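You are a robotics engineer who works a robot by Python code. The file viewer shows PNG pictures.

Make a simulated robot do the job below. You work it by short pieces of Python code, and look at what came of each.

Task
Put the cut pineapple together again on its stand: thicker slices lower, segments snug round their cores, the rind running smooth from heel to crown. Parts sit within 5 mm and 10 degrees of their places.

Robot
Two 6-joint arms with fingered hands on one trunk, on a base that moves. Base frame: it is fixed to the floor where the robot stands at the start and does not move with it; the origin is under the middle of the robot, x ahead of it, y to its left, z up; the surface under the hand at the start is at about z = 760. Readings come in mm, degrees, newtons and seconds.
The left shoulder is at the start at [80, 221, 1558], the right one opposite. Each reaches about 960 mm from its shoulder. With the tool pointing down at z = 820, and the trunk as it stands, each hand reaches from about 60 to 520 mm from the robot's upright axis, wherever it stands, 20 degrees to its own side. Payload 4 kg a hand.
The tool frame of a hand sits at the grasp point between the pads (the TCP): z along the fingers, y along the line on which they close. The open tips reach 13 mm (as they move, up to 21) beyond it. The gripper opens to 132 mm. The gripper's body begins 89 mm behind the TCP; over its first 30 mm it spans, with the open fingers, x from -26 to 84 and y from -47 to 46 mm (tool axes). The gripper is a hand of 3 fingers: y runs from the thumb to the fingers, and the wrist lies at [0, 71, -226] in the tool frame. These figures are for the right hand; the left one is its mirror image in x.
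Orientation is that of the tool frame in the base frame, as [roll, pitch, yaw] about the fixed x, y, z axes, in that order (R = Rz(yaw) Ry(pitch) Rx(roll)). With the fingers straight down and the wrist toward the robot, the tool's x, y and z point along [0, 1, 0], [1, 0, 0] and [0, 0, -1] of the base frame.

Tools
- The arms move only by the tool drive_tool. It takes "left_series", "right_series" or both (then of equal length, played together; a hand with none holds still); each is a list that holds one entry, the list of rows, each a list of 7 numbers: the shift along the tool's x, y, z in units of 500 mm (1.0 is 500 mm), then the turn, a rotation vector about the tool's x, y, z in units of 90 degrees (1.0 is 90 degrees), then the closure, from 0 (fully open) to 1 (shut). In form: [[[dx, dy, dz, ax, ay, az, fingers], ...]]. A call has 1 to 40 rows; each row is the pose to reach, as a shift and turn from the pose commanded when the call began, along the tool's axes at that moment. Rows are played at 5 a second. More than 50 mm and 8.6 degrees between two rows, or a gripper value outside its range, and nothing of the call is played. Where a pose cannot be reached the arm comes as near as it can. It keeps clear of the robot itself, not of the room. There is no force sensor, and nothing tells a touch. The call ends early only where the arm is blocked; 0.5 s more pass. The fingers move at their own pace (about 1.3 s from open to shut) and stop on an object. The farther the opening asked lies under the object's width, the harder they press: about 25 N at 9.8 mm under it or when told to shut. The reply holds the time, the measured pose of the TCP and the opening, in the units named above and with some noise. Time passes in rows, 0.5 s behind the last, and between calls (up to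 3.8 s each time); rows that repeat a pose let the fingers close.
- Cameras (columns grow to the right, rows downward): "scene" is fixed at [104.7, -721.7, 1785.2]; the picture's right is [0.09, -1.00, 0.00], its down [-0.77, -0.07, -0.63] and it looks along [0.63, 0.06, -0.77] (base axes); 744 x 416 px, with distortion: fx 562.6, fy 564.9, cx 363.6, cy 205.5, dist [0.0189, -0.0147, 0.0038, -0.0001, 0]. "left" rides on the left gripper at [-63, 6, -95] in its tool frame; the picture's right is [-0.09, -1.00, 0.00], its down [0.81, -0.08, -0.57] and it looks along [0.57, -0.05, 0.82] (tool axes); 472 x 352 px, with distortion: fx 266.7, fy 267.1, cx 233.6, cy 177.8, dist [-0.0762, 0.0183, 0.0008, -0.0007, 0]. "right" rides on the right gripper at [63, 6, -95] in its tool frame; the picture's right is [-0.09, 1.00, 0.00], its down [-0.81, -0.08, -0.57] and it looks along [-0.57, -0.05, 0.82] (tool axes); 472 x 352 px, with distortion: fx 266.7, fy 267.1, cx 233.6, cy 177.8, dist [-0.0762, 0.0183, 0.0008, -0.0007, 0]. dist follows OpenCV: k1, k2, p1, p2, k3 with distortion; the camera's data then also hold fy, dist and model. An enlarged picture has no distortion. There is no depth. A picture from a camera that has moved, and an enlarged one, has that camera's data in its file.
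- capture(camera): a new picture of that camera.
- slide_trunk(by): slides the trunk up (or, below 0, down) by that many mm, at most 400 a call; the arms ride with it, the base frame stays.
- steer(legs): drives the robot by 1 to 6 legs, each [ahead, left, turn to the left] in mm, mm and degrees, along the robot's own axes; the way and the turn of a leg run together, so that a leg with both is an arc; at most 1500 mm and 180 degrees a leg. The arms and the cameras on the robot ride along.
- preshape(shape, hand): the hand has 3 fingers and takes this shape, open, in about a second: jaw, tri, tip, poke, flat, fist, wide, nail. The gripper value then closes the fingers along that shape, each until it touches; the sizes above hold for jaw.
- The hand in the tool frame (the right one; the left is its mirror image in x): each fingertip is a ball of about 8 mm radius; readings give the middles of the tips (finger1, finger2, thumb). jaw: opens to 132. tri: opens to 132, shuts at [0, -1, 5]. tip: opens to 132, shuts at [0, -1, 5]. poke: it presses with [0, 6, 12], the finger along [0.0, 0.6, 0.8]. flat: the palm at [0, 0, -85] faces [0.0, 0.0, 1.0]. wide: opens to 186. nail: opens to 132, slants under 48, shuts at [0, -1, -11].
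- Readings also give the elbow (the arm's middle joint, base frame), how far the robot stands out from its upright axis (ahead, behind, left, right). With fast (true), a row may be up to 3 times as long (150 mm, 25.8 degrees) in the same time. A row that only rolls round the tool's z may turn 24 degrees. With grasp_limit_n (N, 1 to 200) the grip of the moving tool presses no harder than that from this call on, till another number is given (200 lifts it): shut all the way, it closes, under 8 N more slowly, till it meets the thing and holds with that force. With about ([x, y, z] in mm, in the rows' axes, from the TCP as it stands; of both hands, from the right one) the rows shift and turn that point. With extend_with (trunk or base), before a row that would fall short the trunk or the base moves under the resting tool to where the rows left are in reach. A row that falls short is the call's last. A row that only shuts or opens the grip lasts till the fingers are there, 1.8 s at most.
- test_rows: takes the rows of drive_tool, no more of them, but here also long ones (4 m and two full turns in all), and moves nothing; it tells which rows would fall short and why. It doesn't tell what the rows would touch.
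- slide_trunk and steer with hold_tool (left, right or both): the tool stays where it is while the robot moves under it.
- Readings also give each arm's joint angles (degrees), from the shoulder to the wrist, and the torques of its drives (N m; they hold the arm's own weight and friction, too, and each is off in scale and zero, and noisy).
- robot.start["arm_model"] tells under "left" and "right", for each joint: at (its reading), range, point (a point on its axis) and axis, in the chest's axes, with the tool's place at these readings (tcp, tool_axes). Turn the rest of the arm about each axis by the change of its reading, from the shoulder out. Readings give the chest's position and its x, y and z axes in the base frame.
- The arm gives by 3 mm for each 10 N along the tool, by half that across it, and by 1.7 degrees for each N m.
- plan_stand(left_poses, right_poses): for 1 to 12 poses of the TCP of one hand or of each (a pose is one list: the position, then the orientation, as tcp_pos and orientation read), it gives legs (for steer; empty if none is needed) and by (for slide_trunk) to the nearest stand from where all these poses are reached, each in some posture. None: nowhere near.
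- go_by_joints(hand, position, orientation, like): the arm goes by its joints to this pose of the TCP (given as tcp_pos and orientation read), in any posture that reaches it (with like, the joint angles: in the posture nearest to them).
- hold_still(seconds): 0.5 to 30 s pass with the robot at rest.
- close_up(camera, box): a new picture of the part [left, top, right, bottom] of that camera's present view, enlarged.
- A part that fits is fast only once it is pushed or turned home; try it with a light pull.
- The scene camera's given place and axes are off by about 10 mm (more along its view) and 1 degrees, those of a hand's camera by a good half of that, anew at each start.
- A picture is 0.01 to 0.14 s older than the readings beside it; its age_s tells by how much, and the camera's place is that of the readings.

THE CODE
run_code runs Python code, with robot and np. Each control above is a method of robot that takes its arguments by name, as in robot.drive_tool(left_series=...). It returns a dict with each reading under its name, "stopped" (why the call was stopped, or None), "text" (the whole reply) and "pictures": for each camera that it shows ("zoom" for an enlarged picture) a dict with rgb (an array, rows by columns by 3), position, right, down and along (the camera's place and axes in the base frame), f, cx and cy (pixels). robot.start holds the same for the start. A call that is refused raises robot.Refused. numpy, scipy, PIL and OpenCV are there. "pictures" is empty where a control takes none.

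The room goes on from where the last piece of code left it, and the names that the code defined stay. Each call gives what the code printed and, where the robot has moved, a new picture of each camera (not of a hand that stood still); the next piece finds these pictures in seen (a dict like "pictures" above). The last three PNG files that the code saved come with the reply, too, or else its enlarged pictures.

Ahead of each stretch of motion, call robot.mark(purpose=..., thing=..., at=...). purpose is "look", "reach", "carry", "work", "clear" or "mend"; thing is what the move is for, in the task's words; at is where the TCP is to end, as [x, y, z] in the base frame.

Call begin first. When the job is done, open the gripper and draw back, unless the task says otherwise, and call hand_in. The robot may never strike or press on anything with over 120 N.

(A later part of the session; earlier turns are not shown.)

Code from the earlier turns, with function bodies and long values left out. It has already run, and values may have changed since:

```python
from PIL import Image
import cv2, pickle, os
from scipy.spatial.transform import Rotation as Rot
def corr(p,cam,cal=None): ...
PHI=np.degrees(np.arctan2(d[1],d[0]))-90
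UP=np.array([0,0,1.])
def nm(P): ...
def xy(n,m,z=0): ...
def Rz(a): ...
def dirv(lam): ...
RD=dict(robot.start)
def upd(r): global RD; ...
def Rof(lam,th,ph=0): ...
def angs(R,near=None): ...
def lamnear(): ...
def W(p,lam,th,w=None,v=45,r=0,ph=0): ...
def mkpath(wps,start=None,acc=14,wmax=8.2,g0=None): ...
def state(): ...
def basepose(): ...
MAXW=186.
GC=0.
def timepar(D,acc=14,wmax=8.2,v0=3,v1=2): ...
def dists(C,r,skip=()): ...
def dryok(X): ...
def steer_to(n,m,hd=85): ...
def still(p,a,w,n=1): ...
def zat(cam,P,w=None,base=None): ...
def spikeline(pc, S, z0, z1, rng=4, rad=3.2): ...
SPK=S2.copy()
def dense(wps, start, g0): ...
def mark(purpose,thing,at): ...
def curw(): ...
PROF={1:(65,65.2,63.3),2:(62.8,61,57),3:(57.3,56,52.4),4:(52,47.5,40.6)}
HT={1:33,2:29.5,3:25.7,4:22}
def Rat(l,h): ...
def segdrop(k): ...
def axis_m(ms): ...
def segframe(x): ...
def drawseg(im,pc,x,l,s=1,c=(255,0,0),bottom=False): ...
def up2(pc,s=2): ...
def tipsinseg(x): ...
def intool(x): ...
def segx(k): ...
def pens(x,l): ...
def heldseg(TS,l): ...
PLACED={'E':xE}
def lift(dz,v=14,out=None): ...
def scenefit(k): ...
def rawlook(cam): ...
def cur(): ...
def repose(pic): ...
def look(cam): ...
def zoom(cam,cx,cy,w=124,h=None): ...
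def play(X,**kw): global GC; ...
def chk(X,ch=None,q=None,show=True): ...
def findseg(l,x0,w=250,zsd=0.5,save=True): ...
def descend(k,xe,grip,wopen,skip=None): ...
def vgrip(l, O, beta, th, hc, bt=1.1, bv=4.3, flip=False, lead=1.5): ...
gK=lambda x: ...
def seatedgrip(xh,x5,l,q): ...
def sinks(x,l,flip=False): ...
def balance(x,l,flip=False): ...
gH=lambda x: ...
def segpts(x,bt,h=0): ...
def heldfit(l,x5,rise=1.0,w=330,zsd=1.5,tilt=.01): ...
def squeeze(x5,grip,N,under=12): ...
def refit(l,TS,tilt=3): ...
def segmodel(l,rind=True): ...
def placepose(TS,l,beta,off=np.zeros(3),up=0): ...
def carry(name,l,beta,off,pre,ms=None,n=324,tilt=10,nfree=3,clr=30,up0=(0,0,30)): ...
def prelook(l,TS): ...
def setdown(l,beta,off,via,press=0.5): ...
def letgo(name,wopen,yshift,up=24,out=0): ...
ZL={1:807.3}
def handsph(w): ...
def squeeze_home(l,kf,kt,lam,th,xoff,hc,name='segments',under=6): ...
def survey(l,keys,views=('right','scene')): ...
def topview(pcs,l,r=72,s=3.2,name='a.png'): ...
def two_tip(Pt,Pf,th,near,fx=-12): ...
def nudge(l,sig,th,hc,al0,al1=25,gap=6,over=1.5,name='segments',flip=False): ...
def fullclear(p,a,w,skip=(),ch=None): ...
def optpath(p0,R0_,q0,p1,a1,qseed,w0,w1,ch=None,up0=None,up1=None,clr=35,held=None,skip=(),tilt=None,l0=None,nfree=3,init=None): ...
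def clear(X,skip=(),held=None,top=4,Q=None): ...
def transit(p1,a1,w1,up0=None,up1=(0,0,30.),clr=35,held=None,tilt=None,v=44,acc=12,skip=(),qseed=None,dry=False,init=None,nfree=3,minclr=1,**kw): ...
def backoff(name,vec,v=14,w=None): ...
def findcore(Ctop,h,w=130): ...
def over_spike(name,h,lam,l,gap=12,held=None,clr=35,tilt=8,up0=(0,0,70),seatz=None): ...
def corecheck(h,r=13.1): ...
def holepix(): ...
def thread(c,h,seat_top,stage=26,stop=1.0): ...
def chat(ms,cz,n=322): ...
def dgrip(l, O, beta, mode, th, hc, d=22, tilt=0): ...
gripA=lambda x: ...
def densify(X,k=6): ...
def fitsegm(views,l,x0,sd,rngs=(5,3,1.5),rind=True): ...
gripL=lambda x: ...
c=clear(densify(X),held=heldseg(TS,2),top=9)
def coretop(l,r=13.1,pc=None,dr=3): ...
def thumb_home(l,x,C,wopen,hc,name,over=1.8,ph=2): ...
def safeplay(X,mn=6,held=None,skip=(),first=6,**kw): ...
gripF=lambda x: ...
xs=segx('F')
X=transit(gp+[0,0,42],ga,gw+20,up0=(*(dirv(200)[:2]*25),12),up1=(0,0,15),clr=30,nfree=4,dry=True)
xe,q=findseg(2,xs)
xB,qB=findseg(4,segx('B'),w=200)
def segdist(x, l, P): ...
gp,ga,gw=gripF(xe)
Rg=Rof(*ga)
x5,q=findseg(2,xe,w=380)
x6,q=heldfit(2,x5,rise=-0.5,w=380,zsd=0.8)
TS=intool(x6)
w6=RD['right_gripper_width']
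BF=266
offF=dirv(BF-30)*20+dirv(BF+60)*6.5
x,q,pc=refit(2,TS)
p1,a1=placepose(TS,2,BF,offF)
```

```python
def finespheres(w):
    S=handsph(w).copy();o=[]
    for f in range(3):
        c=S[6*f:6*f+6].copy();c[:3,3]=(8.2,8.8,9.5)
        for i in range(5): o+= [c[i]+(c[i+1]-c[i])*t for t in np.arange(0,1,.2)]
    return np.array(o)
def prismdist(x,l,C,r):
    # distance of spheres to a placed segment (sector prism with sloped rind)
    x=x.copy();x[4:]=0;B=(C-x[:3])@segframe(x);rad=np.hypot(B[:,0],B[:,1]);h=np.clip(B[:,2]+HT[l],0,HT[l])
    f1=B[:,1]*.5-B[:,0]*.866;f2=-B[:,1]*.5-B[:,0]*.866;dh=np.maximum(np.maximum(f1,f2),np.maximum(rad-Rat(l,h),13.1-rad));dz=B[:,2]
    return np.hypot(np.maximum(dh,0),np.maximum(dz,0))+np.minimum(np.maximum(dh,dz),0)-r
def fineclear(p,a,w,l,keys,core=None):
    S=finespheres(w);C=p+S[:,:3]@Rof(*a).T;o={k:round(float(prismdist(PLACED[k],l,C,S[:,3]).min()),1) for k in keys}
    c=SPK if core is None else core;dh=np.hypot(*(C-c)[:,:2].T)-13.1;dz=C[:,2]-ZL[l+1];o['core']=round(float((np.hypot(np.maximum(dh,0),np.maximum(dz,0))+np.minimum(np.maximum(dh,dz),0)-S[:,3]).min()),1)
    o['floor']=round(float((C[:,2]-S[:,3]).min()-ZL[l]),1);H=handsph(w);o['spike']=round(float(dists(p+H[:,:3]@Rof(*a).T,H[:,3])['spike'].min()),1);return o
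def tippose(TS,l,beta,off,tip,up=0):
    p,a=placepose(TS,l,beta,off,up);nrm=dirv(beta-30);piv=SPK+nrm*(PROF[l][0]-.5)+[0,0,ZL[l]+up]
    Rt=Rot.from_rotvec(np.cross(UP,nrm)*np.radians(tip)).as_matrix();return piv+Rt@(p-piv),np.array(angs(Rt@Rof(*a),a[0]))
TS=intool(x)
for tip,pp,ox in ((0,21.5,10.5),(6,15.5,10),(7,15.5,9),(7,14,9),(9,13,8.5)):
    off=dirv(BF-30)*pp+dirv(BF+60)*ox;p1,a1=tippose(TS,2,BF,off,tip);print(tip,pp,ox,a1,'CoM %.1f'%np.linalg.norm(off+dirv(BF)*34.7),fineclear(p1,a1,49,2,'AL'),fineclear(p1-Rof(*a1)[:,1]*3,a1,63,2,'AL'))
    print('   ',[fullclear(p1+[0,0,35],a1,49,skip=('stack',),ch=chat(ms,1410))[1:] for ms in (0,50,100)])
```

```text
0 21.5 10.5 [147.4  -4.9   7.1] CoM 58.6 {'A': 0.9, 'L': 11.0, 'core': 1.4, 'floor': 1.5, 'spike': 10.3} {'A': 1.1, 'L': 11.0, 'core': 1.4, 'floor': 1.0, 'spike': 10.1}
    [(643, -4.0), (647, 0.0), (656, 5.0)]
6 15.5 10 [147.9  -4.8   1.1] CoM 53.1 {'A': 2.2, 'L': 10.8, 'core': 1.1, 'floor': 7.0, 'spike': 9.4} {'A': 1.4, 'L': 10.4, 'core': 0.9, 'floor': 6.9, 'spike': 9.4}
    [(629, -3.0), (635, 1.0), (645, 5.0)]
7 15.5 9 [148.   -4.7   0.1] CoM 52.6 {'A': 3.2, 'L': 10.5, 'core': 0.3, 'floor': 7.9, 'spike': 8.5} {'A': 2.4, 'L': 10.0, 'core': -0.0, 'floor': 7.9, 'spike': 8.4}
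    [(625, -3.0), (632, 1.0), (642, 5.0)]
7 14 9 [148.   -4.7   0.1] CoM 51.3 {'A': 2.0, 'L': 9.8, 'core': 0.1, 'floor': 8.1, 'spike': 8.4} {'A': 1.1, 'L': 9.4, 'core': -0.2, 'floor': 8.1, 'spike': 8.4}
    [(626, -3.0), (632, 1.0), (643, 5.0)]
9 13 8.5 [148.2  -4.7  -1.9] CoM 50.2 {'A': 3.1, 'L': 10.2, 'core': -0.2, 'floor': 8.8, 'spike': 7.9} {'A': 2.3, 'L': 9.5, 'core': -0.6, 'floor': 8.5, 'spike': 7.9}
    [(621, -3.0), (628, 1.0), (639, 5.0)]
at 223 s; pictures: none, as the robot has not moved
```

```python
offF=dirv(BF-30)*15+dirv(BF+60)*10;TIPF=6
p1,a1=tippose(TS,2,BF,offF,TIPF);mark('carry','second slice segment',p1)
for ms in (20,50,80):
    print(ms,[fullclear(p1+dirv(266)*o+[0,0,u_],a1,49,skip=('stack',),ch=chat(ms,1450))[1:] for o,u_ in ((0,0),(15,26),(0,35))])
r=upd(robot.slide_trunk(by=40));state()
x,q,pc=refit(2,TS);print(RD['right_gripper_width'])
MS=60;d=xy(323,axis_m(MS))-np.r_[basepose()[0],0];p2=p1+dirv(266)*15+[0,0,26]
X=transit(p2-d,a1,curw(),up0=(0,0,15),up1=None,clr=28,held=heldseg(TS,2),tilt=10,nfree=3,v=40,acc=10,dry=True)
Y=np.array([np.r_[p2-d*t,a1,GC] for t in np.linspace(1,0,60)]);clear(Y,held=heldseg(TS,2),top=6)
```

```text
20 [(669, 9.0), (656, 6.0), (650, 4.0)]
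50 [(673, 11.0), (661, 8.0), (654, 6.0)]
80 [(678, 9.0), (667, 7.0), (660, 8.0)]
t 224.5 tcp [ 888.  -849.9  839.4] nm [1057.3 -626.9] ang [235.   -4.2   6.8] w 48.7 q [  98.   10.   81.  -24.  -50. -151.] chest [ 326.9 -518.1 1448.6] stopped None
in hand change (tool) [ 0.1 -0.   0.1] yaw,pitch,roll [ 0.  -0.1  0.1] now tilt [-0.2  0.9] sq 0.8 (0.05, 65, 65)
48.7
plan rows 16 margins [  9.  76.  58. 118.   9.  23.] err 0.0 elbow 33 lowz 843
   clear sill:15@15/28 B0:48@0/29 B2:53@0/29 B1:54@0/30
   1057,-628,843 234/-4/7 | 1056,-631,848 227/-4/6 | 1056,-637,854 214/-4/6 | 1055,-641,863 198/-4/7 | 1053,-641,870 183/-4/6 | 1051,-641,878 168/-4/5 | 1050,-643,885 155/-4/4 | 1050,-643,888 149/-5/2
   clear sill:15@24/28 spike:17@59/4 core:22@59/0 A4:26@59/7 L3:26@59/33 stack:27@59/33
at 225 s; pictures: scene, right, left, a.png
```

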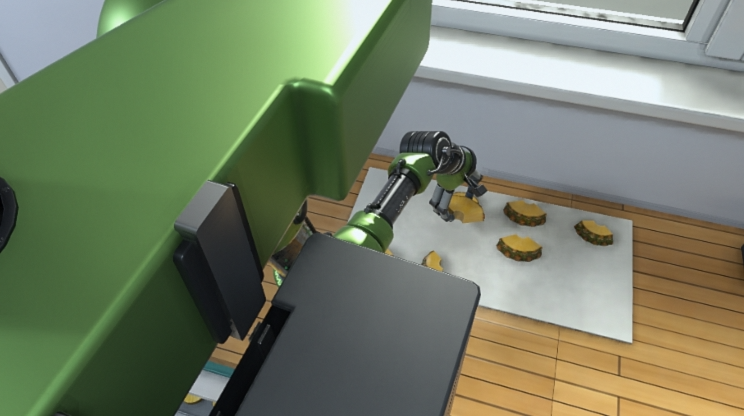

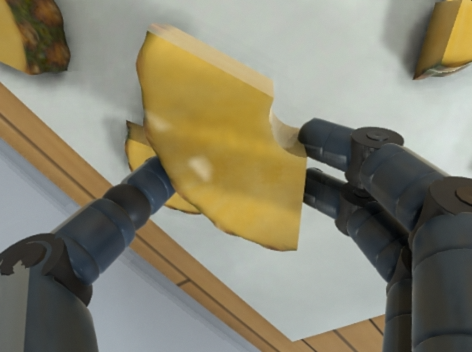

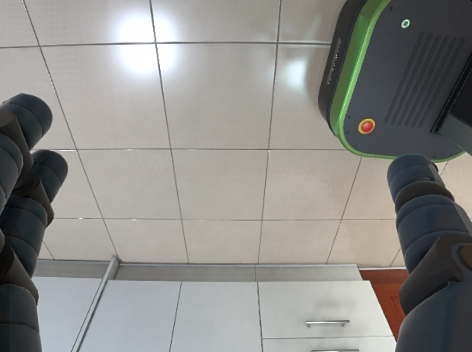

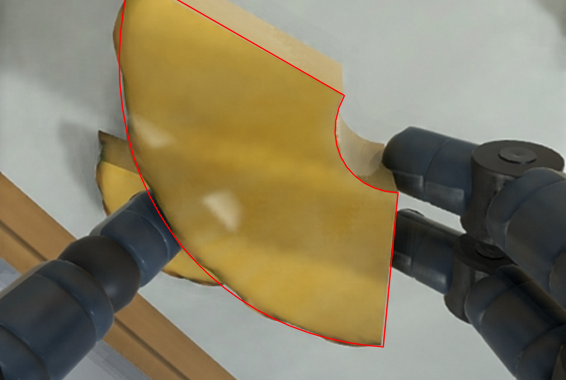

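```python
MS=50;d=xy(323,axis_m(MS))-np.r_[basepose()[0],0];p2=p1+dirv(266)*22+dirv(180)*25+[0,0,26]
X=transit(p2-d,a1,curw(),up0=(0,0,15),up1=None,clr=28,held=heldseg(TS,2),tilt=10,nfree=3,v=40,acc=10,dry=True)
Y=np.array([np.r_[p2-d*t,a1,GC] for t in np.linspace(1,0,60)]);c=clear(Y,held=heldseg(TS,2),top=6);assert c>20
safeplay(X,20,held=heldseg(TS,2));steer_to(323,axis_m(MS));print(p2-cur()[0])
x,sp,pc=prelook(2,TS);dc=coretop(2)
```

```text
plan rows 16 margins [  9.  76.  65. 118.   6.  23.] err 0.0 elbow 36 lowz 843
   clear sill:40@15/28 B0:48@0/29 B2:53@0/29 B1:54@0/30
   1057,-628,843 234/-4/7 | 1053,-631,848 227/-4/6 | 1048,-636,855 214/-4/6 | 1044,-640,863 198/-4/7 | 1037,-639,871 183/-4/6 | 1030,-638,879 168/-4/5 | 1027,-640,885 155/-4/4 | 1025,-640,888 149/-5/2
   clear spike:11@59/4 L3:25@59/36 L1:26@59/0 stack:29@59/34 core:29@59/1 L0:32@59/0
Traceback (most recent call last):
  File "code138", line 3, in <module>
    Y=np.array([np.r_[p2-d*t,a1,GC] for t in np.linspace(1,0,60)]);c=clear(Y,held=heldseg(TS,2),top=6);assert c>20
                                                                                                              ^^^^
AssertionError
at 225 s; pictures: none, as the robot has not moved
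```

```python
MS=40;d=xy(323,axis_m(MS))-np.r_[basepose()[0],0];p2=p1+dirv(266)*42+dirv(180)*17+[0,0,26]
X=transit(p2-d,a1,curw(),up0=(0,0,15),up1=None,clr=28,held=heldseg(TS,2),tilt=10,nfree=3,v=40,acc=10,dry=True)
Y=np.array([np.r_[p2-d*t,a1,GC] for t in np.linspace(1,0,60)]);c=clear(Y,held=heldseg(TS,2),top=6);assert c>20
safeplay(X,20,held=heldseg(TS,2));steer_to(323,axis_m(MS));print(p2-cur()[0])
x,sp,pc=prelook(2,TS);dc=coretop(2)
```

```text
plan rows 16 margins [  8.  76.  63. 118.   8.  23.] err 0.0 elbow 32 lowz 843
   clear sill:33@15/28 B0:48@0/29 B2:53@0/29 B1:54@0/30
   1057,-628,843 234/-4/7 | 1054,-632,848 227/-4/6 | 1050,-639,855 214/-4/6 | 1047,-644,863 198/-4/7 | 1041,-645,871 183/-4/6 | 1036,-646,879 168/-4/5 | 1033,-649,885 155/-4/4 | 1032,-649,888 149/-5/2
   clear spike:32@59/4 sill:33@0/28 stack:34@59/35 core:44@59/2 L3:45@59/36 L1:46@59/0
plan rows 16 margins [  8.  76.  63. 118.   8.  23.] err 0.0 elbow 32 lowz 843
   clear sill:33@85/28 B0:48@0/29 B2:53@0/29 B1:54@0/30 G4:58@9/33
   clear sill:33@14/28
t 228.1 nmz [1031.5 -649.   888. ] ang [148.1  -4.8   1.1] w 48.7 off [-0.  -0.  -0.1] []
base [323.6 -17. ] 85.0 t 232.2 None []
[-2.1 -4.1  0.9]
in hand change (tool) [0.2 0.2 0.2] yaw,pitch,roll [-0.5 -1.   0.3] now tilt [4.4 3.2] sq 1.1 (0.05, 63, 64)
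spike lateral [4.  7.5]
core top - SPK [ 1.6 -1.2] inliers 79 89
at 232 s; pictures: scene, right, left, a.png, b.png
```

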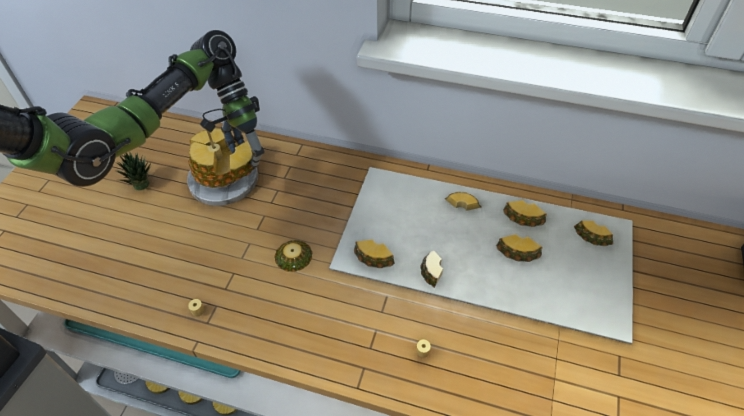

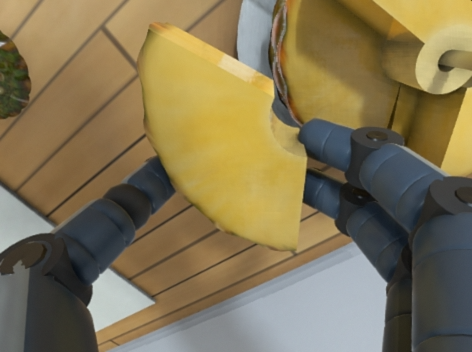

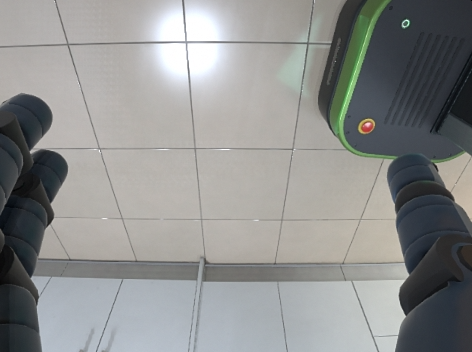

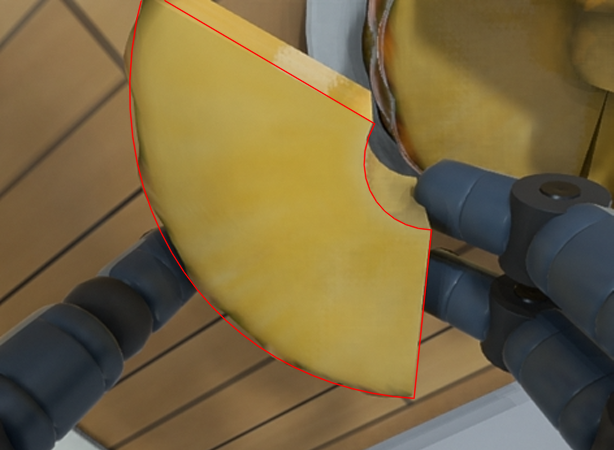

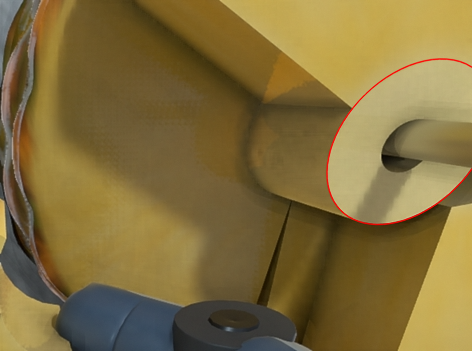

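```python
offF=dirv(BF-30)*15+dirv(BF+60)*10+dc*0.8
p1,a1=tippose(TS,2,BF,offF,TIPF);pre=dirv(266)*5+UP*9
X=mkpath([W(p1+dirv(260)*16+UP*22,*a1[:2],ph=a1[2],v=16,r=10),W(p1+pre,*a1[:2],ph=a1[2],v=8)])
for s in X: print(fineclear(s[:3],s[3:6],49,2,'AL',SPK+dc))
safeplay(X,1,held=heldseg(TS,2))
x,sp,pc=prelook(2,TS);dc=coretop(2)
zs=zat('scene',SPK+[0,-20,860]);pcs=corr(zs,'scene');im=up2(pcs,1.6);drawseg(im,pcs,x,2,1.6,bottom=True);drawseg(im,pcs,PLACED['A'],2,1.6,(0,0,255));drawseg(im,pcs,PLACED['L'],2,1.6,(0,0,255));Image.fromarray(im).save('b.png')
```

```text
{'A': 43.3, 'L': 39.6, 'core': 32.4, 'floor': 31.4, 'spike': 22.9}
{'A': 31.6, 'L': 33.9, 'core': 23.2, 'floor': 29.7, 'spike': 18.1}
{'A': 21.5, 'L': 27.7, 'core': 15.2, 'floor': 25.4, 'spike': 16.1}
{'A': 14.5, 'L': 22.5, 'core': 9.6, 'floor': 20.2, 'spike': 14.9}
{'A': 9.6, 'L': 18.6, 'core': 5.9, 'floor': 16.1, 'spike': 13.9}
plan rows 5 margins [  9.  93.  55. 125.   8.  92.] err 0.0 elbow 34 lowz 871
   clear A4:8@24/8 stack:9@24/33 core:9@24/1 A2:11@24/8 spike:14@21/4
   clear A4:8@3/8
t 233.7 nmz [1052.4 -113.   871.3] ang [148.2  -4.8   1.1] w 48.8 off [ 0.  -0.6  0.1] []
in hand change (tool) [0.3 0.2 0.1] yaw,pitch,roll [-0.5 -1.   0.3] now tilt [4.2 3.2] sq 1.0 (0.06, 62, 64)
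spike lateral [4.  7.5]
core top - SPK [ 2.2 -1.3] inliers 110 120
at 234 s; pictures: scene, right, a.png, b.png
```

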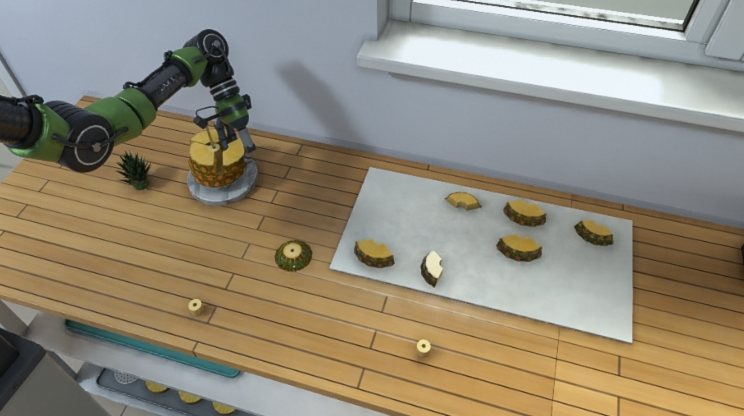

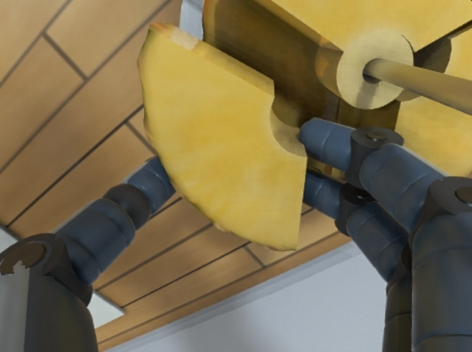

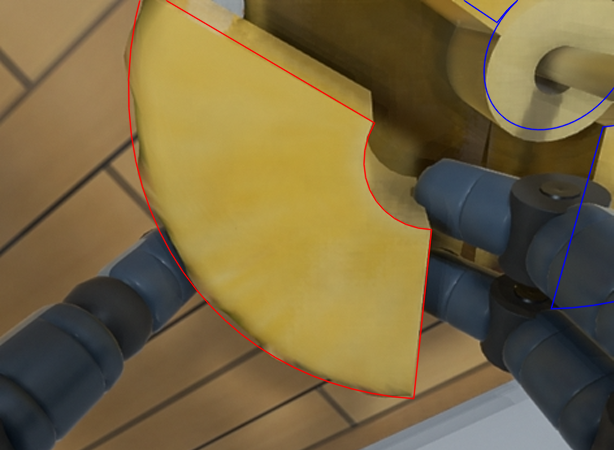

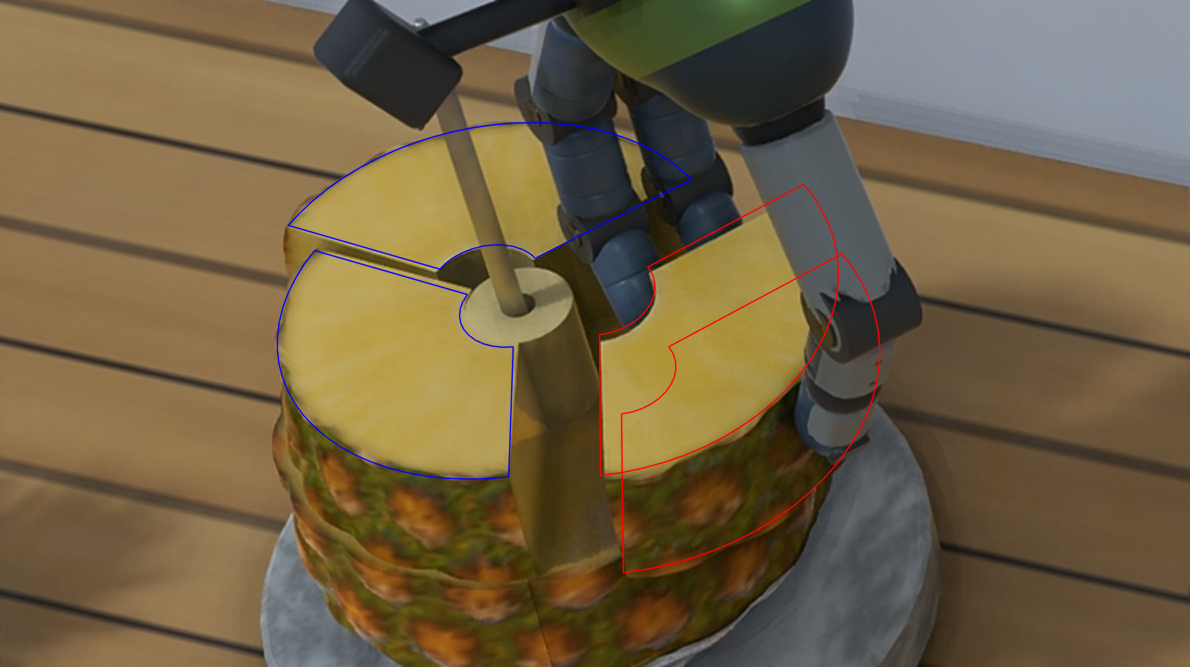

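```python
offF=dirv(BF-30)*15+dirv(BF+60)*10+dc*0.8
p1,a1=tippose(TS,2,BF,offF,TIPF);print(fineclear(p1,a1,49,2,'AL',SPK+dc),np.linalg.norm(offF+dirv(BF)*34.7))
X=mkpath([W(p1+dirv(266)*1.5+UP*4,*a1[:2],ph=a1[2],v=6,r=3),W(p1-UP*0.8,*a1[:2],ph=a1[2],v=3)]);Q,M,E=chk(X);assert E.max()<1;play(X)
p,R=cur();a=np.array(angs(R,lamnear()));mark('clear','second slice segment',p-R[:,1]*3)
play(np.vstack([still(p,a,50),still(p-R[:,1]*1,a,55),still(p-R[:,1]*3,a,63)]))
x0=np.r_[(SPK+offF)[:2],ZL[3],BF,0,0,0,0]
xF,q=findseg(2,x0,w=400);dc=coretop(2);print((xF[:3]-SPK),xF[3],tipsinseg(xF))
```

```text
{'A': 1.2, 'L': 12.2, 'core': 0.5, 'floor': 7.1, 'spike': 11.3} 53.26353546422485
plan rows 3 margins [ 12.  93.  53. 127.  10.  98.] err 0.0 elbow 45 lowz 861
t 235.6 nmz [1053.  -106.7  861.1] ang [147.8  -4.8   1.1] w 42.4 off [ 0.1  0.8 -0.3] []
t 237.7 nmz [1051.5 -109.6  859.9] ang [147.8  -4.9   1.1] w 63.0 off [-0.  -0.4 -1.2] []
seg [1009.  -304.3  871.6  257.4] (0.19, 64, 66) moved [ 4.3  0.5  1.8 -8.6]
core top - SPK [ 2.  -1.2] inliers 108 120
[  1.9 -18.1 871.6] 257.35287667741113 [[-0.6, 10.6, -16.2], [7.4, 32.3, -18.2], [78.3, -5.1, -15.1]]
at 238 s; pictures: scene, right, a.png, b.png
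```

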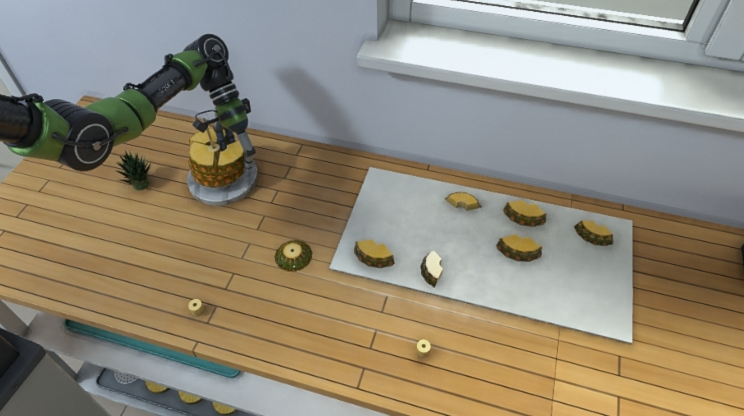

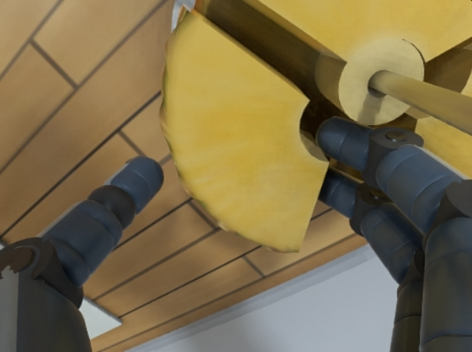

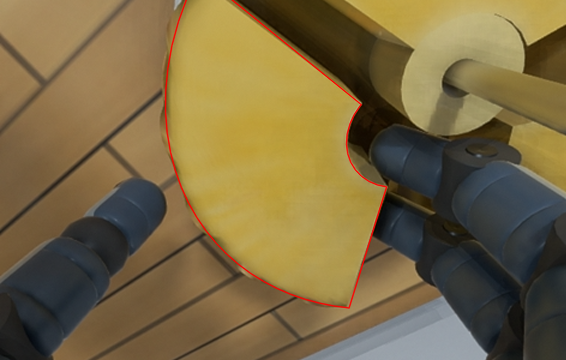

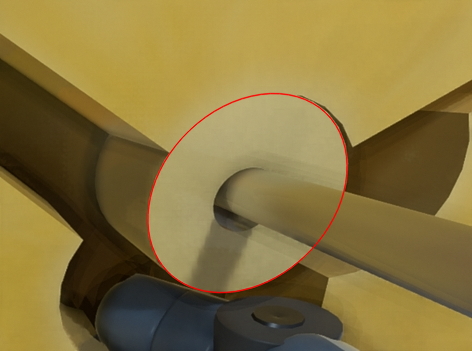

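```python
pr=corr(zat('right',segpts(xF,[25,0])[0],400),'right');ps=corr(zat('scene',SPK+[0,-20,860]),'scene')
x0=xF.copy();x0[2]=870;x,q=fitsegm([pr,ps],2,x0,[3,3,1,3,3,3,.01],rngs=(3,2,1.2));print(x[:3]-SPK,x[3:6],q,tipsinseg(x))
xF,q=fitsegm([pr,ps],2,x0,[3,3,.3,3,.01,.01,.01],rngs=(3,2,1.2));print(xF[:3]-SPK,xF[3:6],q)
for k in 'AL':
    y,q=fitsegm([ps],2,PLACED[k],[2,2,.01,2,.01,.01,.01],rngs=(2.5,1.8,1.2));print(k,y[:3]-SPK,y[3],q)
im=up2(ps,1.6);drawseg(im,ps,xF,2,1.6,bottom=True);Image.fromarray(im).save('b.png')
def pushplan(l,x,C,beta,hc,c=18):
    Rr=Rat(l,hc-1.5);best=None
    for al in np.arange(-45,45.1,.5):
        P0=x[:3]*[1,1,0]+dirv(x[3]+al)*Rr;P1=C*[1,1,0]+dirv(beta+al)*Rr;v=(P1-P0)/40;r0=dirv(x[3]+al)*Rr-dirv(x[3])*.57*Rr;th=0;inc=0
        for i in range(40):
            r=Rz(np.degrees(th))@r0;th+=(r[0]*v[1]-r[1]*v[0])/(c*c+r@r)
        e=abs(x[3]+np.degrees(th)-beta)
        if best is None or e<best[0]: best=(e,al,np.degrees(np.arccos(-v@dirv(x[3]+al)/np.linalg.norm(v))))
    e,al,inc=best;print('contact at',al,'yaw err %.1f incidence %.0f'%(e,inc))
    return x[:3]*[1,1,0]+dirv(x[3]+al)*(Rr+8.3)+UP*(ZL[l]+hc),C*[1,1,0]+dirv(beta+al)*(Rr+8.3)+UP*(ZL[l]+hc)
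B0,B1=pushplan(2,xF,SPK+dc*.7,265.5,19);print(nm(B0),nm(B1));p,R=cur();print(nm(p+R@np.array(RD['right_fingertips'][2])))
```

```text
[  1.  -17.9 870.9] [258.    0.7  -0.1] (0.15, 102, 120) [[-0.5, 11.5, -15.5], [7.8, 33.2, -17.4], [78.1, -5.1, -13.5]]
[  1.3 -17.8 870.4] [258.  -0.  -0.] (0.18, 103, 120)
A [  9.5  10.  869.8] 27.351443074096274 (0.25, 44, 56)
L [  1.3  -1.4 870.1] 144.66577988868943 (0.2, 63, 66)
contact at 5.0 yaw err 0.1 incidence 8
[1042.6 -136.2  859.3] [1047.9 -120.1  859.3]
[1029.6 -143.4  856.5]
at 238 s; pictures: b.png
```

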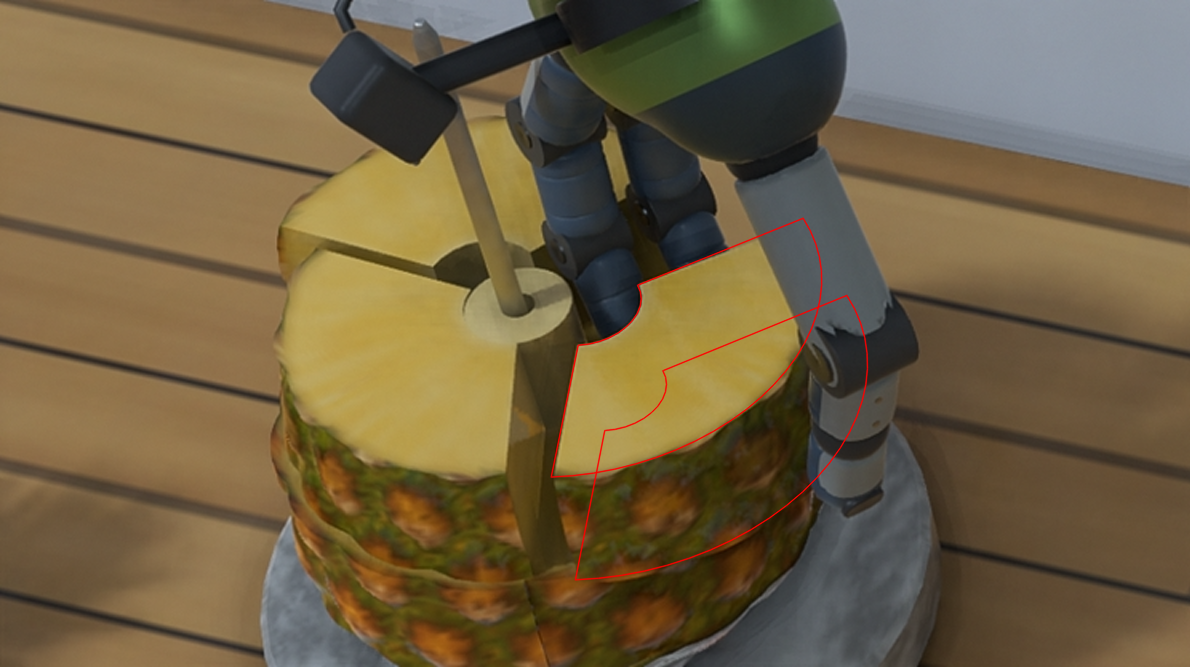

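```python
PLACED['F']=xF.copy();PLACED['F'][4:]=0;PLACED['A'][:4]=[*(SPK[:2]+[9.5,10]),ZL[3],27];PLACED['L'][:4]=[*(SPK[:2]+[1.2,-1]),ZL[3],145]
def tilt_push(l,B0,B1,wo,ph1,over=1.8,dy=1.5):
    p,R=cur();a=np.array(angs(R,lamnear()));tf=np.array([0,wo/2+8,5]);tt=np.array([0,-(wo/2+9),5]);F0=p+R@tf;T0=p+R@tt;S=[np.r_[p,a,1-wo/MAXW,10]];y=R[:,1]*[1,1,0]
    for t in np.linspace(0,1,25)[1:]:
        aa=np.array([a[0],a[1],a[2]+(ph1-a[2])*t]);Rr=Rof(*aa);q=F0+y*dy*min(1,2*t)-Rr@tf;q[2]=T0[2]+(B0[2]-T0[2])*min(1,2*t)-(Rr@tt)[2];S.append(np.r_[q,aa,1-wo/MAXW,10])
    u=(B0-B1)/np.linalg.norm(B0-B1);tp=Rr@tt
    D=dense([W(B0+u*5-tp,*aa[:2],ph=ph1,v=8,r=3),W(B1+u*3-tp,*aa[:2],ph=ph1,v=4.5),W(B1-u*over-tp,*aa[:2],ph=ph1,v=2)],S[-1][:6],1-wo/MAXW)
    return timepar(np.vstack([S,D[1:]]),acc=8),u
X,u=tilt_push(2,B0,B1,63,-18)
for s in X: print(nm(s[:3]),s[5].round(),fineclear(s[:3],s[3:6],63,2,'ALF',SPK+dc))
Q,M,E=chk(X);print(dryok(X))
```

```text
[1051.4 -109.5  861.2] -0.0 {'A': 3.8, 'L': 11.2, 'F': -1.6, 'core': 0.4, 'floor': 6.7, 'spike': 11.3}
[1051.4 -109.2  863.7] -2.0 {'A': 5.7, 'L': 12.0, 'F': -1.3, 'core': 0.6, 'floor': 8.6, 'spike': 11.3}
[1051.5 -108.8  867.5] -6.0 {'A': 8.4, 'L': 13.1, 'F': -0.7, 'core': 0.9, 'floor': 9.9, 'spike': 11.3}
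[1051.5 -108.2  871.6] -11.0 {'A': 10.5, 'L': 14.0, 'F': 0.9, 'core': 2.3, 'floor': 10.9, 'spike': 11.4}
[1051.4 -107.9  874.2] -14.0 {'A': 12.2, 'L': 15.8, 'F': 4.4, 'core': 5.7, 'floor': 11.0, 'spike': 11.6}
[1051.4 -107.6  875.9] -17.0 {'A': 13.9, 'L': 17.5, 'F': 4.3, 'core': 8.5, 'floor': 11.0, 'spike': 11.7}
[1054.9 -108.4  876.5] -18.0 {'A': 13.7, 'L': 20.1, 'F': 4.0, 'core': 11.3, 'floor': 11.0, 'spike': 14.8}
[1061.9 -110.4  876.5] -18.0 {'A': 12.0, 'L': 24.2, 'F': 4.6, 'core': 16.0, 'floor': 11.0, 'spike': 21.5}
[1063.3 -106.5  876.5] -18.0 {'A': 9.1, 'L': 24.4, 'F': 0.6, 'core': 15.3, 'floor': 11.0, 'spike': 20.6}
[1064.7 -102.4  876.5] -18.0 {'A': 6.8, 'L': 25.3, 'F': -3.7, 'core': 14.8, 'floor': 11.0, 'spike': 20.0}
[1066.   -98.3  876.5] -18.0 {'A': 5.3, 'L': 26.2, 'F': -7.8, 'core': 14.8, 'floor': 11.0, 'spike': 20.0}
[1067.3  -94.2  876.5] -18.0 {'A': 5.0, 'L': 27.1, 'F': -12.0, 'core': 15.3, 'floor': 11.0, 'spike': 20.6}
[1068.2  -91.6  876.5] -18.0 {'A': 5.0, 'L': 27.6, 'F': -14.8, 'core': 15.8, 'floor': 11.0, 'spike': 20.2}
[1068.8  -89.7  876.5] -18.0 {'A': 5.0, 'L': 28.0, 'F': -16.6, 'core': 16.3, 'floor': 11.0, 'spike': 19.7}
[1069.4  -87.9  876.5] -18.0 {'A': 5.0, 'L': 28.4, 'F': -18.4, 'core': 16.9, 'floor': 11.0, 'spike': 19.3}
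plan rows 15 margins [  5.  92.  54. 128.  10.  93.] err 0.0 elbow 20 lowz 861
True
at 238 s; pictures: scene
```

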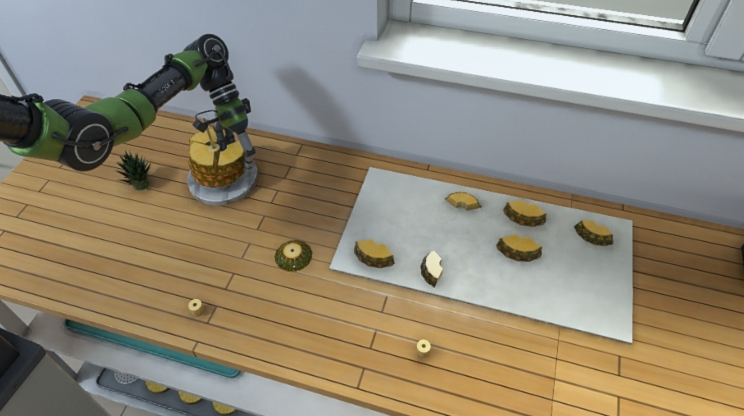

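```python
mark('work','second slice segment',X[-1,:3]);play(X)
PLACED['F'][:4]=[*(SPK+dc*.7)[:2],ZL[3],265.5]
pcs=survey(2,['F','A','L'])
```

```text
t 241.2 nmz [1069.   -88.4  877. ] ang [147.6  -4.7 -18. ] w 63.1 off [-0.5 -0.3  0.5] []
F out 0.8 side 3.1 top 870.3 beta 263.8 CoM off 3.2 (0.26, 114, 130)
A out 12.2 side 7.2 top 870.0 beta 27.9 CoM off 14.2 (0.24, 98, 110)
L out -2.3 side -2.3 top 869.0 beta 145.1 CoM off 3.2 (0.18, 84, 95)
at 241 s; pictures: scene, right, a.png
```

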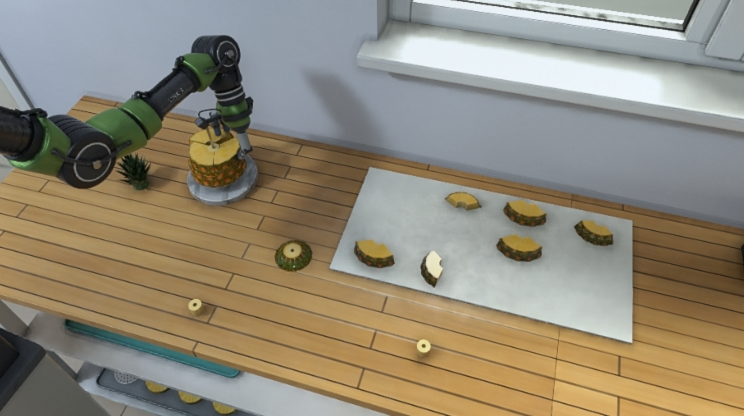

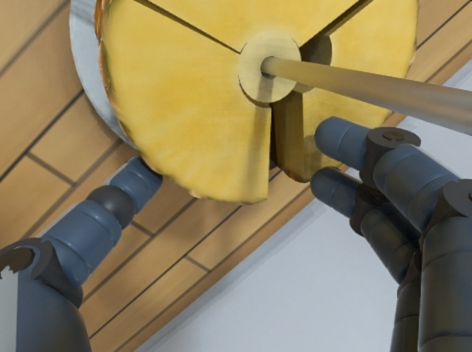

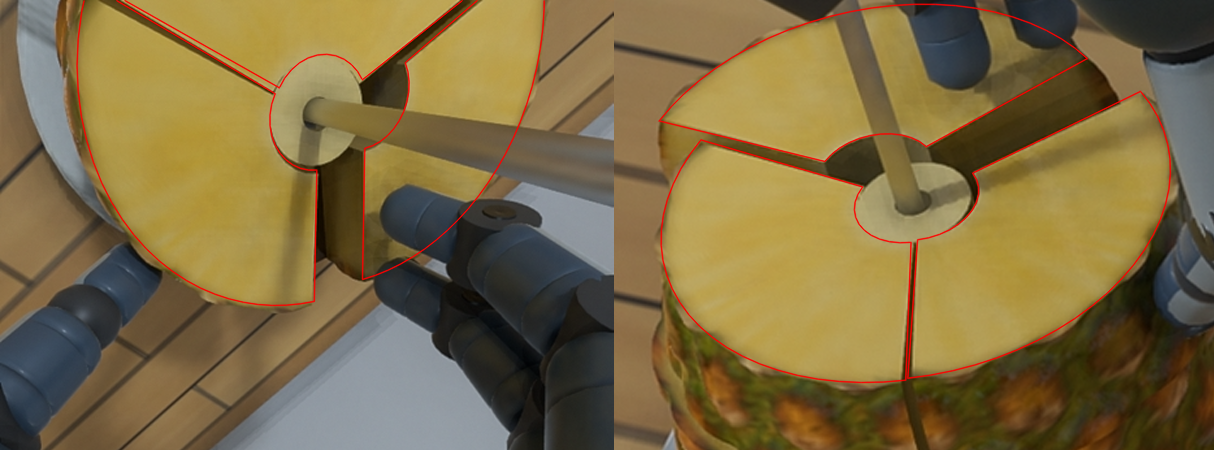

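```python
dcr=coretop(2)
ps2=corr(zat('scene',SPK+[0,-20,860]),'scene');dcs=coretop(2,pc=ps2);dcs0=coretop(2,pc=ps)
for pc_,n_ in ((ps,'before'),(ps2,'now')):
    print(n_,'spike',np.array(spikeline(pc_,SPK,880,915)[:2]))
    y,q=fitsegm([pc_],2,np.r_[PLACED['L'][:2],ZL[3],145,0,0,0,0],[3,3,.01,3,.01,.01,.01],rngs=(3,1.8,1.2));print('  L',y[:3]-SPK,y[3],q)
a_=ps['rgb'].astype(int);b_=ps2['rgb'].astype(int)
print(ps['cx'],ps2['cx'],ps['cy'],ps2['cy'])
im=np.stack([cv2.cvtColor(ps['rgb'],cv2.COLOR_RGB2GRAY),cv2.cvtColor(ps2['rgb'],cv2.COLOR_RGB2GRAY),cv2.cvtColor(ps2['rgb'],cv2.COLOR_RGB2GRAY)],-1)
Image.fromarray(cv2.resize(im,None,fx=1.6,fy=1.6,interpolation=cv2.INTER_CUBIC)).save('a.png')
print(RD['right_fingertips'])
```

```text
core top - SPK [ 2.1 -1.3] inliers 112 120
core top - SPK [ 1.7 -0.5] inliers 86 120
core top - SPK [ 1.1 -1.1] inliers 94 120
before spike [0.3 6. ]
  L [  1.6  -1.2 869.8] 144.72902021812098 (0.2, 64, 66)
now spike [0.3 6. ]
  L [  2.2  -0.6 869.8] 144.97576649974903 (0.17, 65, 66)
1222.9 1222.9 538.7 538.7
[[12.8, 39.0, 5.1], [-11.6, 39.1, 4.9], [0.2, -40.2, 4.3]]
at 241 s; pictures: b.png, a.png
```

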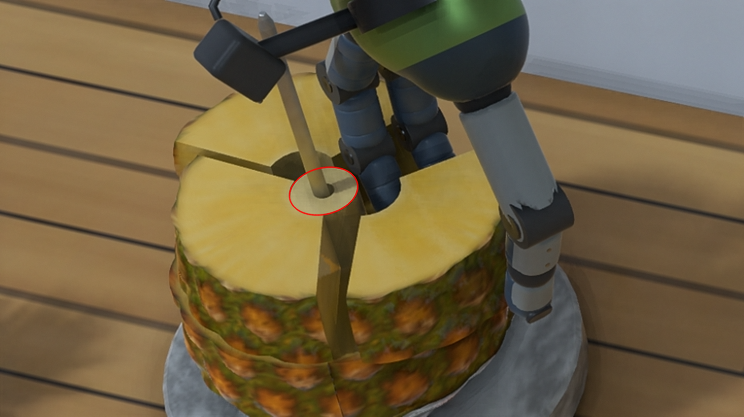

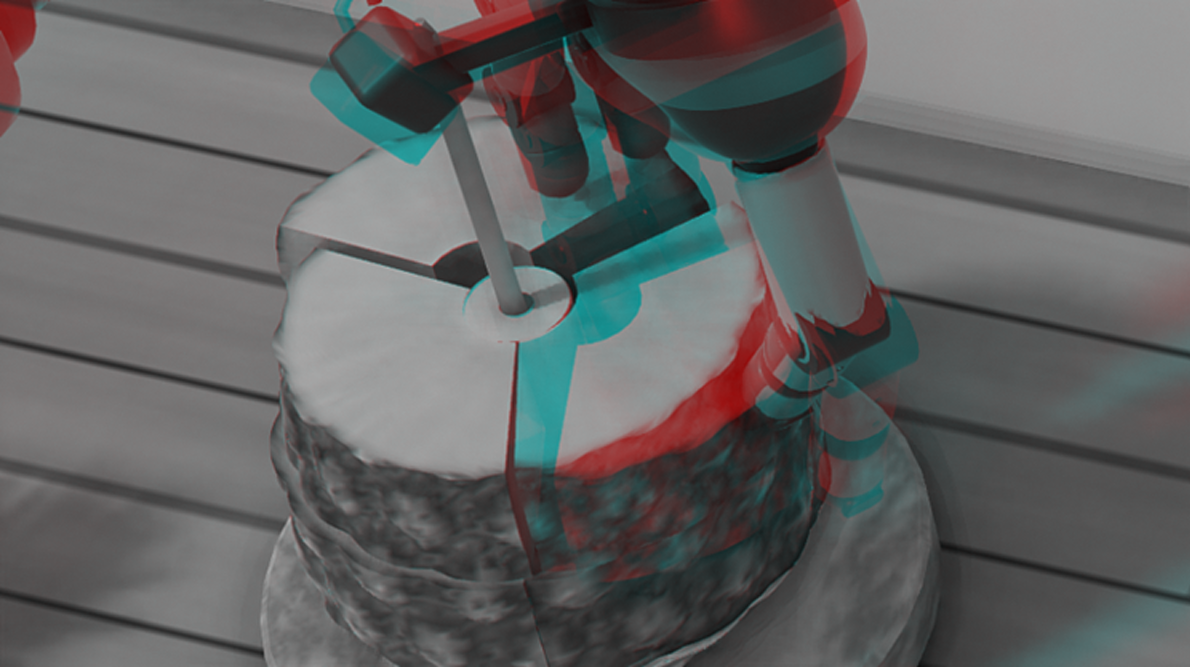

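```python
def vpush(l,x,C,beta,az,al,hc,th,flip,near,gap=6,over=1.5):
    # two tips on the rind at az +- al (azimuth round the segment's own apex); returns start and end poses
    Rr=Rat(l,hc-1.5)+8.3;s=-1 if flip else 1;o=(x[:3]-C)*[1,1,0];u=o/np.linalg.norm(o)
    def pose(O,da):
        c=O*[1,1,0]+UP*(ZL[l]+hc);return two_tip(c+dirv(az+da+s*al)*(Rr+.5),c+dirv(az+da-s*al)*Rr,th,near,-12*s)
    p0,a0,w0=pose(x[:3],0);p1,a1,w1=pose(C,beta-x[3]);return (p0+u*gap,a0),(p1-u*over,a1),w0,u
CT2=SPK+[0.8,-0.4,0]
for th in (-10,-14):
    (p0,a0),(p1,a1),w0,u=vpush(2,PLACED['A'],CT2,25.3,43,22,18,th,True,223)
    print(th,nm(p0),a0,nm(p1),a1,w0,fullclear(p0,a0,w0),fineclear(p0,a0,w0,2,'ALF'),fineclear(p1,a1,w0,2,'LF'))
    print([ (np.round(np.degrees(np.arctan2(*((p0+Rof(*a0)@t-PLACED['A'][:3])[1::-1])))-PHI),np.linalg.norm((p0+Rof(*a0)@t-PLACED['A'][:3])[:2]).round(1),(p0+Rof(*a0)@t)[2].round(1)) for t in ([12,w0/2+8,5],[-12,w0/2+8,5],[0,-w0/2-9,5])])
```

```text
-10 [1108.6   14.   863.2] [210.3 -10.    0. ] [1100.6   -7.3  863.2] [207.8 -10.    0. ] 33.47550261918752 ([(3, 'A0', 12), (4, 'A1', 0), (6, 'A3', 0)], 665, 28.0) {'A': 5.5, 'L': 20.8, 'F': 65.9, 'core': 64.8, 'floor': 7.7, 'spike': 29.5} {'L': 11.0, 'F': 42.4, 'core': 46.5, 'floor': 7.7, 'spike': 10.1}
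[(np.float64(65.0), np.float64(74.9), np.float64(860.4)), (np.float64(57.0), np.float64(95.4), np.float64(856.2)), (np.float64(24.0), np.float64(74.1), np.float64(858.3))]
-14 [1108.8   14.1  863.2] [210.5 -14.    0. ] [1100.8   -7.2  863.2] [208. -14.   0.] 33.5159579407374 ([(3, 'A0', 12), (4, 'A1', 0), (6, 'A3', 0)], 679, 28.0) {'A': 5.4, 'L': 21.0, 'F': 67.0, 'core': 64.8, 'floor': 6.9, 'spike': 36.8} {'L': 12.0, 'F': 43.5, 'core': 46.5, 'floor': 6.9, 'spike': 17.2}
[(np.float64(65.0), np.float64(74.9), np.float64(861.2)), (np.float64(57.0), np.float64(95.1), np.float64(855.4)), (np.float64(24.0), np.float64(74.1), np.float64(858.3))]
at 241 s; pictures: none, as the robot has not moved
```

```python
(p0,a0),(p1,a1),w0,uA=vpush(2,PLACED['A'],CT2,25.3,43,22,18,-12,True,223)
uF=dirv(255);p,R=cur();a=np.array(angs(R,lamnear()))
X=mkpath([W(p+uF*3+dirv(0)*2+UP*16,a[0],a[1],ph=-14,v=12,r=10,w=60),W(xy(1105,-40,897),180,-8,ph=-4,v=30,r=25,w=45),W(p0+uA*7+UP*27,*a0[:2],v=22,r=14,w=w0),W(p0,*a0[:2],v=9)])
for s in X: print(nm(s[:3]),s[3:6].round(),round((1-s[6])*MAXW),fineclear(s[:3],s[3:6],(1-s[6])*MAXW,2,'ALF'))
Q,M,E=chk(X);clear(X,Q=Q,top=6)
```

```text
[1069.4  -89.5  883.2] [148.  -5. -16.] 62 {'A': 10.3, 'L': 30.1, 'F': 1.1, 'core': 21.9, 'floor': 18.9, 'spike': 20.0}
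[1072.3  -87.8  891.9] [150.  -5. -14.] 59 {'A': 16.8, 'L': 34.6, 'F': 3.7, 'core': 27.2, 'floor': 29.6, 'spike': 21.9}
[1078.   -79.7  893.9] [155.  -5. -12.] 57 {'A': 17.1, 'L': 35.7, 'F': 3.6, 'core': 29.5, 'floor': 33.1, 'spike': 25.3}
[1085.6  -68.6  894.8] [162.  -6. -10.] 53 {'A': 16.2, 'L': 36.3, 'F': 5.6, 'core': 33.0, 'floor': 35.6, 'spike': 27.0}
[1093.2  -57.2  895.6] [169.  -7.  -7.] 50 {'A': 15.4, 'L': 37.3, 'F': 7.9, 'core': 37.2, 'floor': 38.0, 'spike': 26.1}
[1099.7  -45.2  896. ] [176.  -8.  -5.] 47 {'A': 11.8, 'L': 37.6, 'F': 11.6, 'core': 39.1, 'floor': 39.6, 'spike': 27.3}
[1104.5  -32.2  895.6] [184.  -9.  -4.] 44 {'A': 10.5, 'L': 36.8, 'F': 23.1, 'core': 42.9, 'floor': 40.2, 'spike': 29.4}
[1107.5  -18.2  894.5] [191.  -9.  -3.] 41 {'A': 10.3, 'L': 34.8, 'F': 37.4, 'core': 48.2, 'floor': 39.8, 'spike': 33.3}
[1109.2   -3.5  892.9] [198. -10.  -2.] 38 {'A': 10.5, 'L': 32.0, 'F': 52.4, 'core': 55.4, 'floor': 38.0, 'spike': 39.0}
[1110.6    8.6  891.4] [205. -11.  -1.] 36 {'A': 13.4, 'L': 30.1, 'F': 65.2, 'core': 63.3, 'floor': 36.0, 'spike': 45.1}
[1111.2   15.9  887.3] [209. -12.  -0.] 34 {'A': 14.7, 'L': 29.5, 'F': 72.4, 'core': 68.2, 'floor': 31.5, 'spike': 47.3}
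[1110.5   17.4  878. ] [210. -12.  -0.] 34 {'A': 12.1, 'L': 26.6, 'F': 72.2, 'core': 68.2, 'floor': 22.1, 'spike': 42.8}
[1109.5   15.5  869.7] [210. -12.   0.] 33 {'A': 8.5, 'L': 23.3, 'F': 68.7, 'core': 66.3, 'floor': 13.8, 'spike': 37.1}
[1108.7   14.   863.2] [210. -12.   0.] 33 {'A': 5.5, 'L': 20.9, 'F': 66.5, 'core': 64.8, 'floor': 7.3, 'spike': 33.1}
plan rows 14 margins [  8.  90.  53. 122.   9.  57.] err 0.0 elbow 30 lowz 863
   clear F0:-4@0/12 A0:3@13/12 F1:3@2/12 A1:4@13/0 A3:6@13/0 F3:6@3/12
at 241 s; pictures: none, as the robot has not moved
```

```python
X=mkpath([W(p+uF*6+dirv(0)*2+UP*22,a[0],a[1],ph=-15,v=12,r=8),W(xy(1105,-40,901),180,-8,ph=-4,v=30,r=25,w=48),W(p0+uA*7+UP*27,*a0[:2],v=22,r=14,w=w0),W(p0,*a0[:2],v=9)])
print(min(min(fineclear(s[:3],s[3:6],(1-s[6])*MAXW,2,'ALF').values()) for s in densify(X)[9:]))
Q,M,E=chk(X);assert E.max()<1 and dryok(X)
mark('work','second slice segment',p1);play(X)
pcs=survey(2,['A','F','L']);dc=coretop(2);p,R=cur();print([(np.linalg.norm((p+R@np.array(t)-PLACED['A'][:3])[:2])).round(1) for t in RD['right_fingertips']])
```

```text
5.5
plan rows 14 margins [  7.  90.  53. 122.   9.  57.] err 0.0 elbow 29 lowz 863
t 244.4 nmz [1108.8   14.9  863.5] ang [210.4 -12.3  -0. ] w 33.4 off [0.3 0.9 0.3] []
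A out 13.0 side 6.6 top 869.6 beta 28.0 CoM off 14.6 (0.26, 102, 117)
F out 0.4 side 3.1 top 869.9 beta 264.2 CoM off 3.1 (0.17, 64, 66)
L out -2.1 side -1.5 top 869.4 beta 144.9 CoM off 2.6 (0.15, 68, 70)
Traceback (most recent call last):
  File "code148", line 5, in <module>
    pcs=survey(2,['A','F','L']);dc=coretop(2);p,R=cur();print([(np.linalg.norm((p+R@np.array(t)-PLACED['A'][:3])[:2])).round(1) for t in RD['right_fingertips']])
                                   ~~~~~~~^^^
  File "code128", line 6, in coretop
    E=rim(pc,C,UP,r,dr);P=np.array([onz(pc,u,v,C[2]) for u,v in E[:,1:3]])
                                                                ~^^^^^^^
IndexError: too many indices for array: array is 1-dimensional, but 2 were indexed
at 244 s; pictures: scene, right, a.png
```

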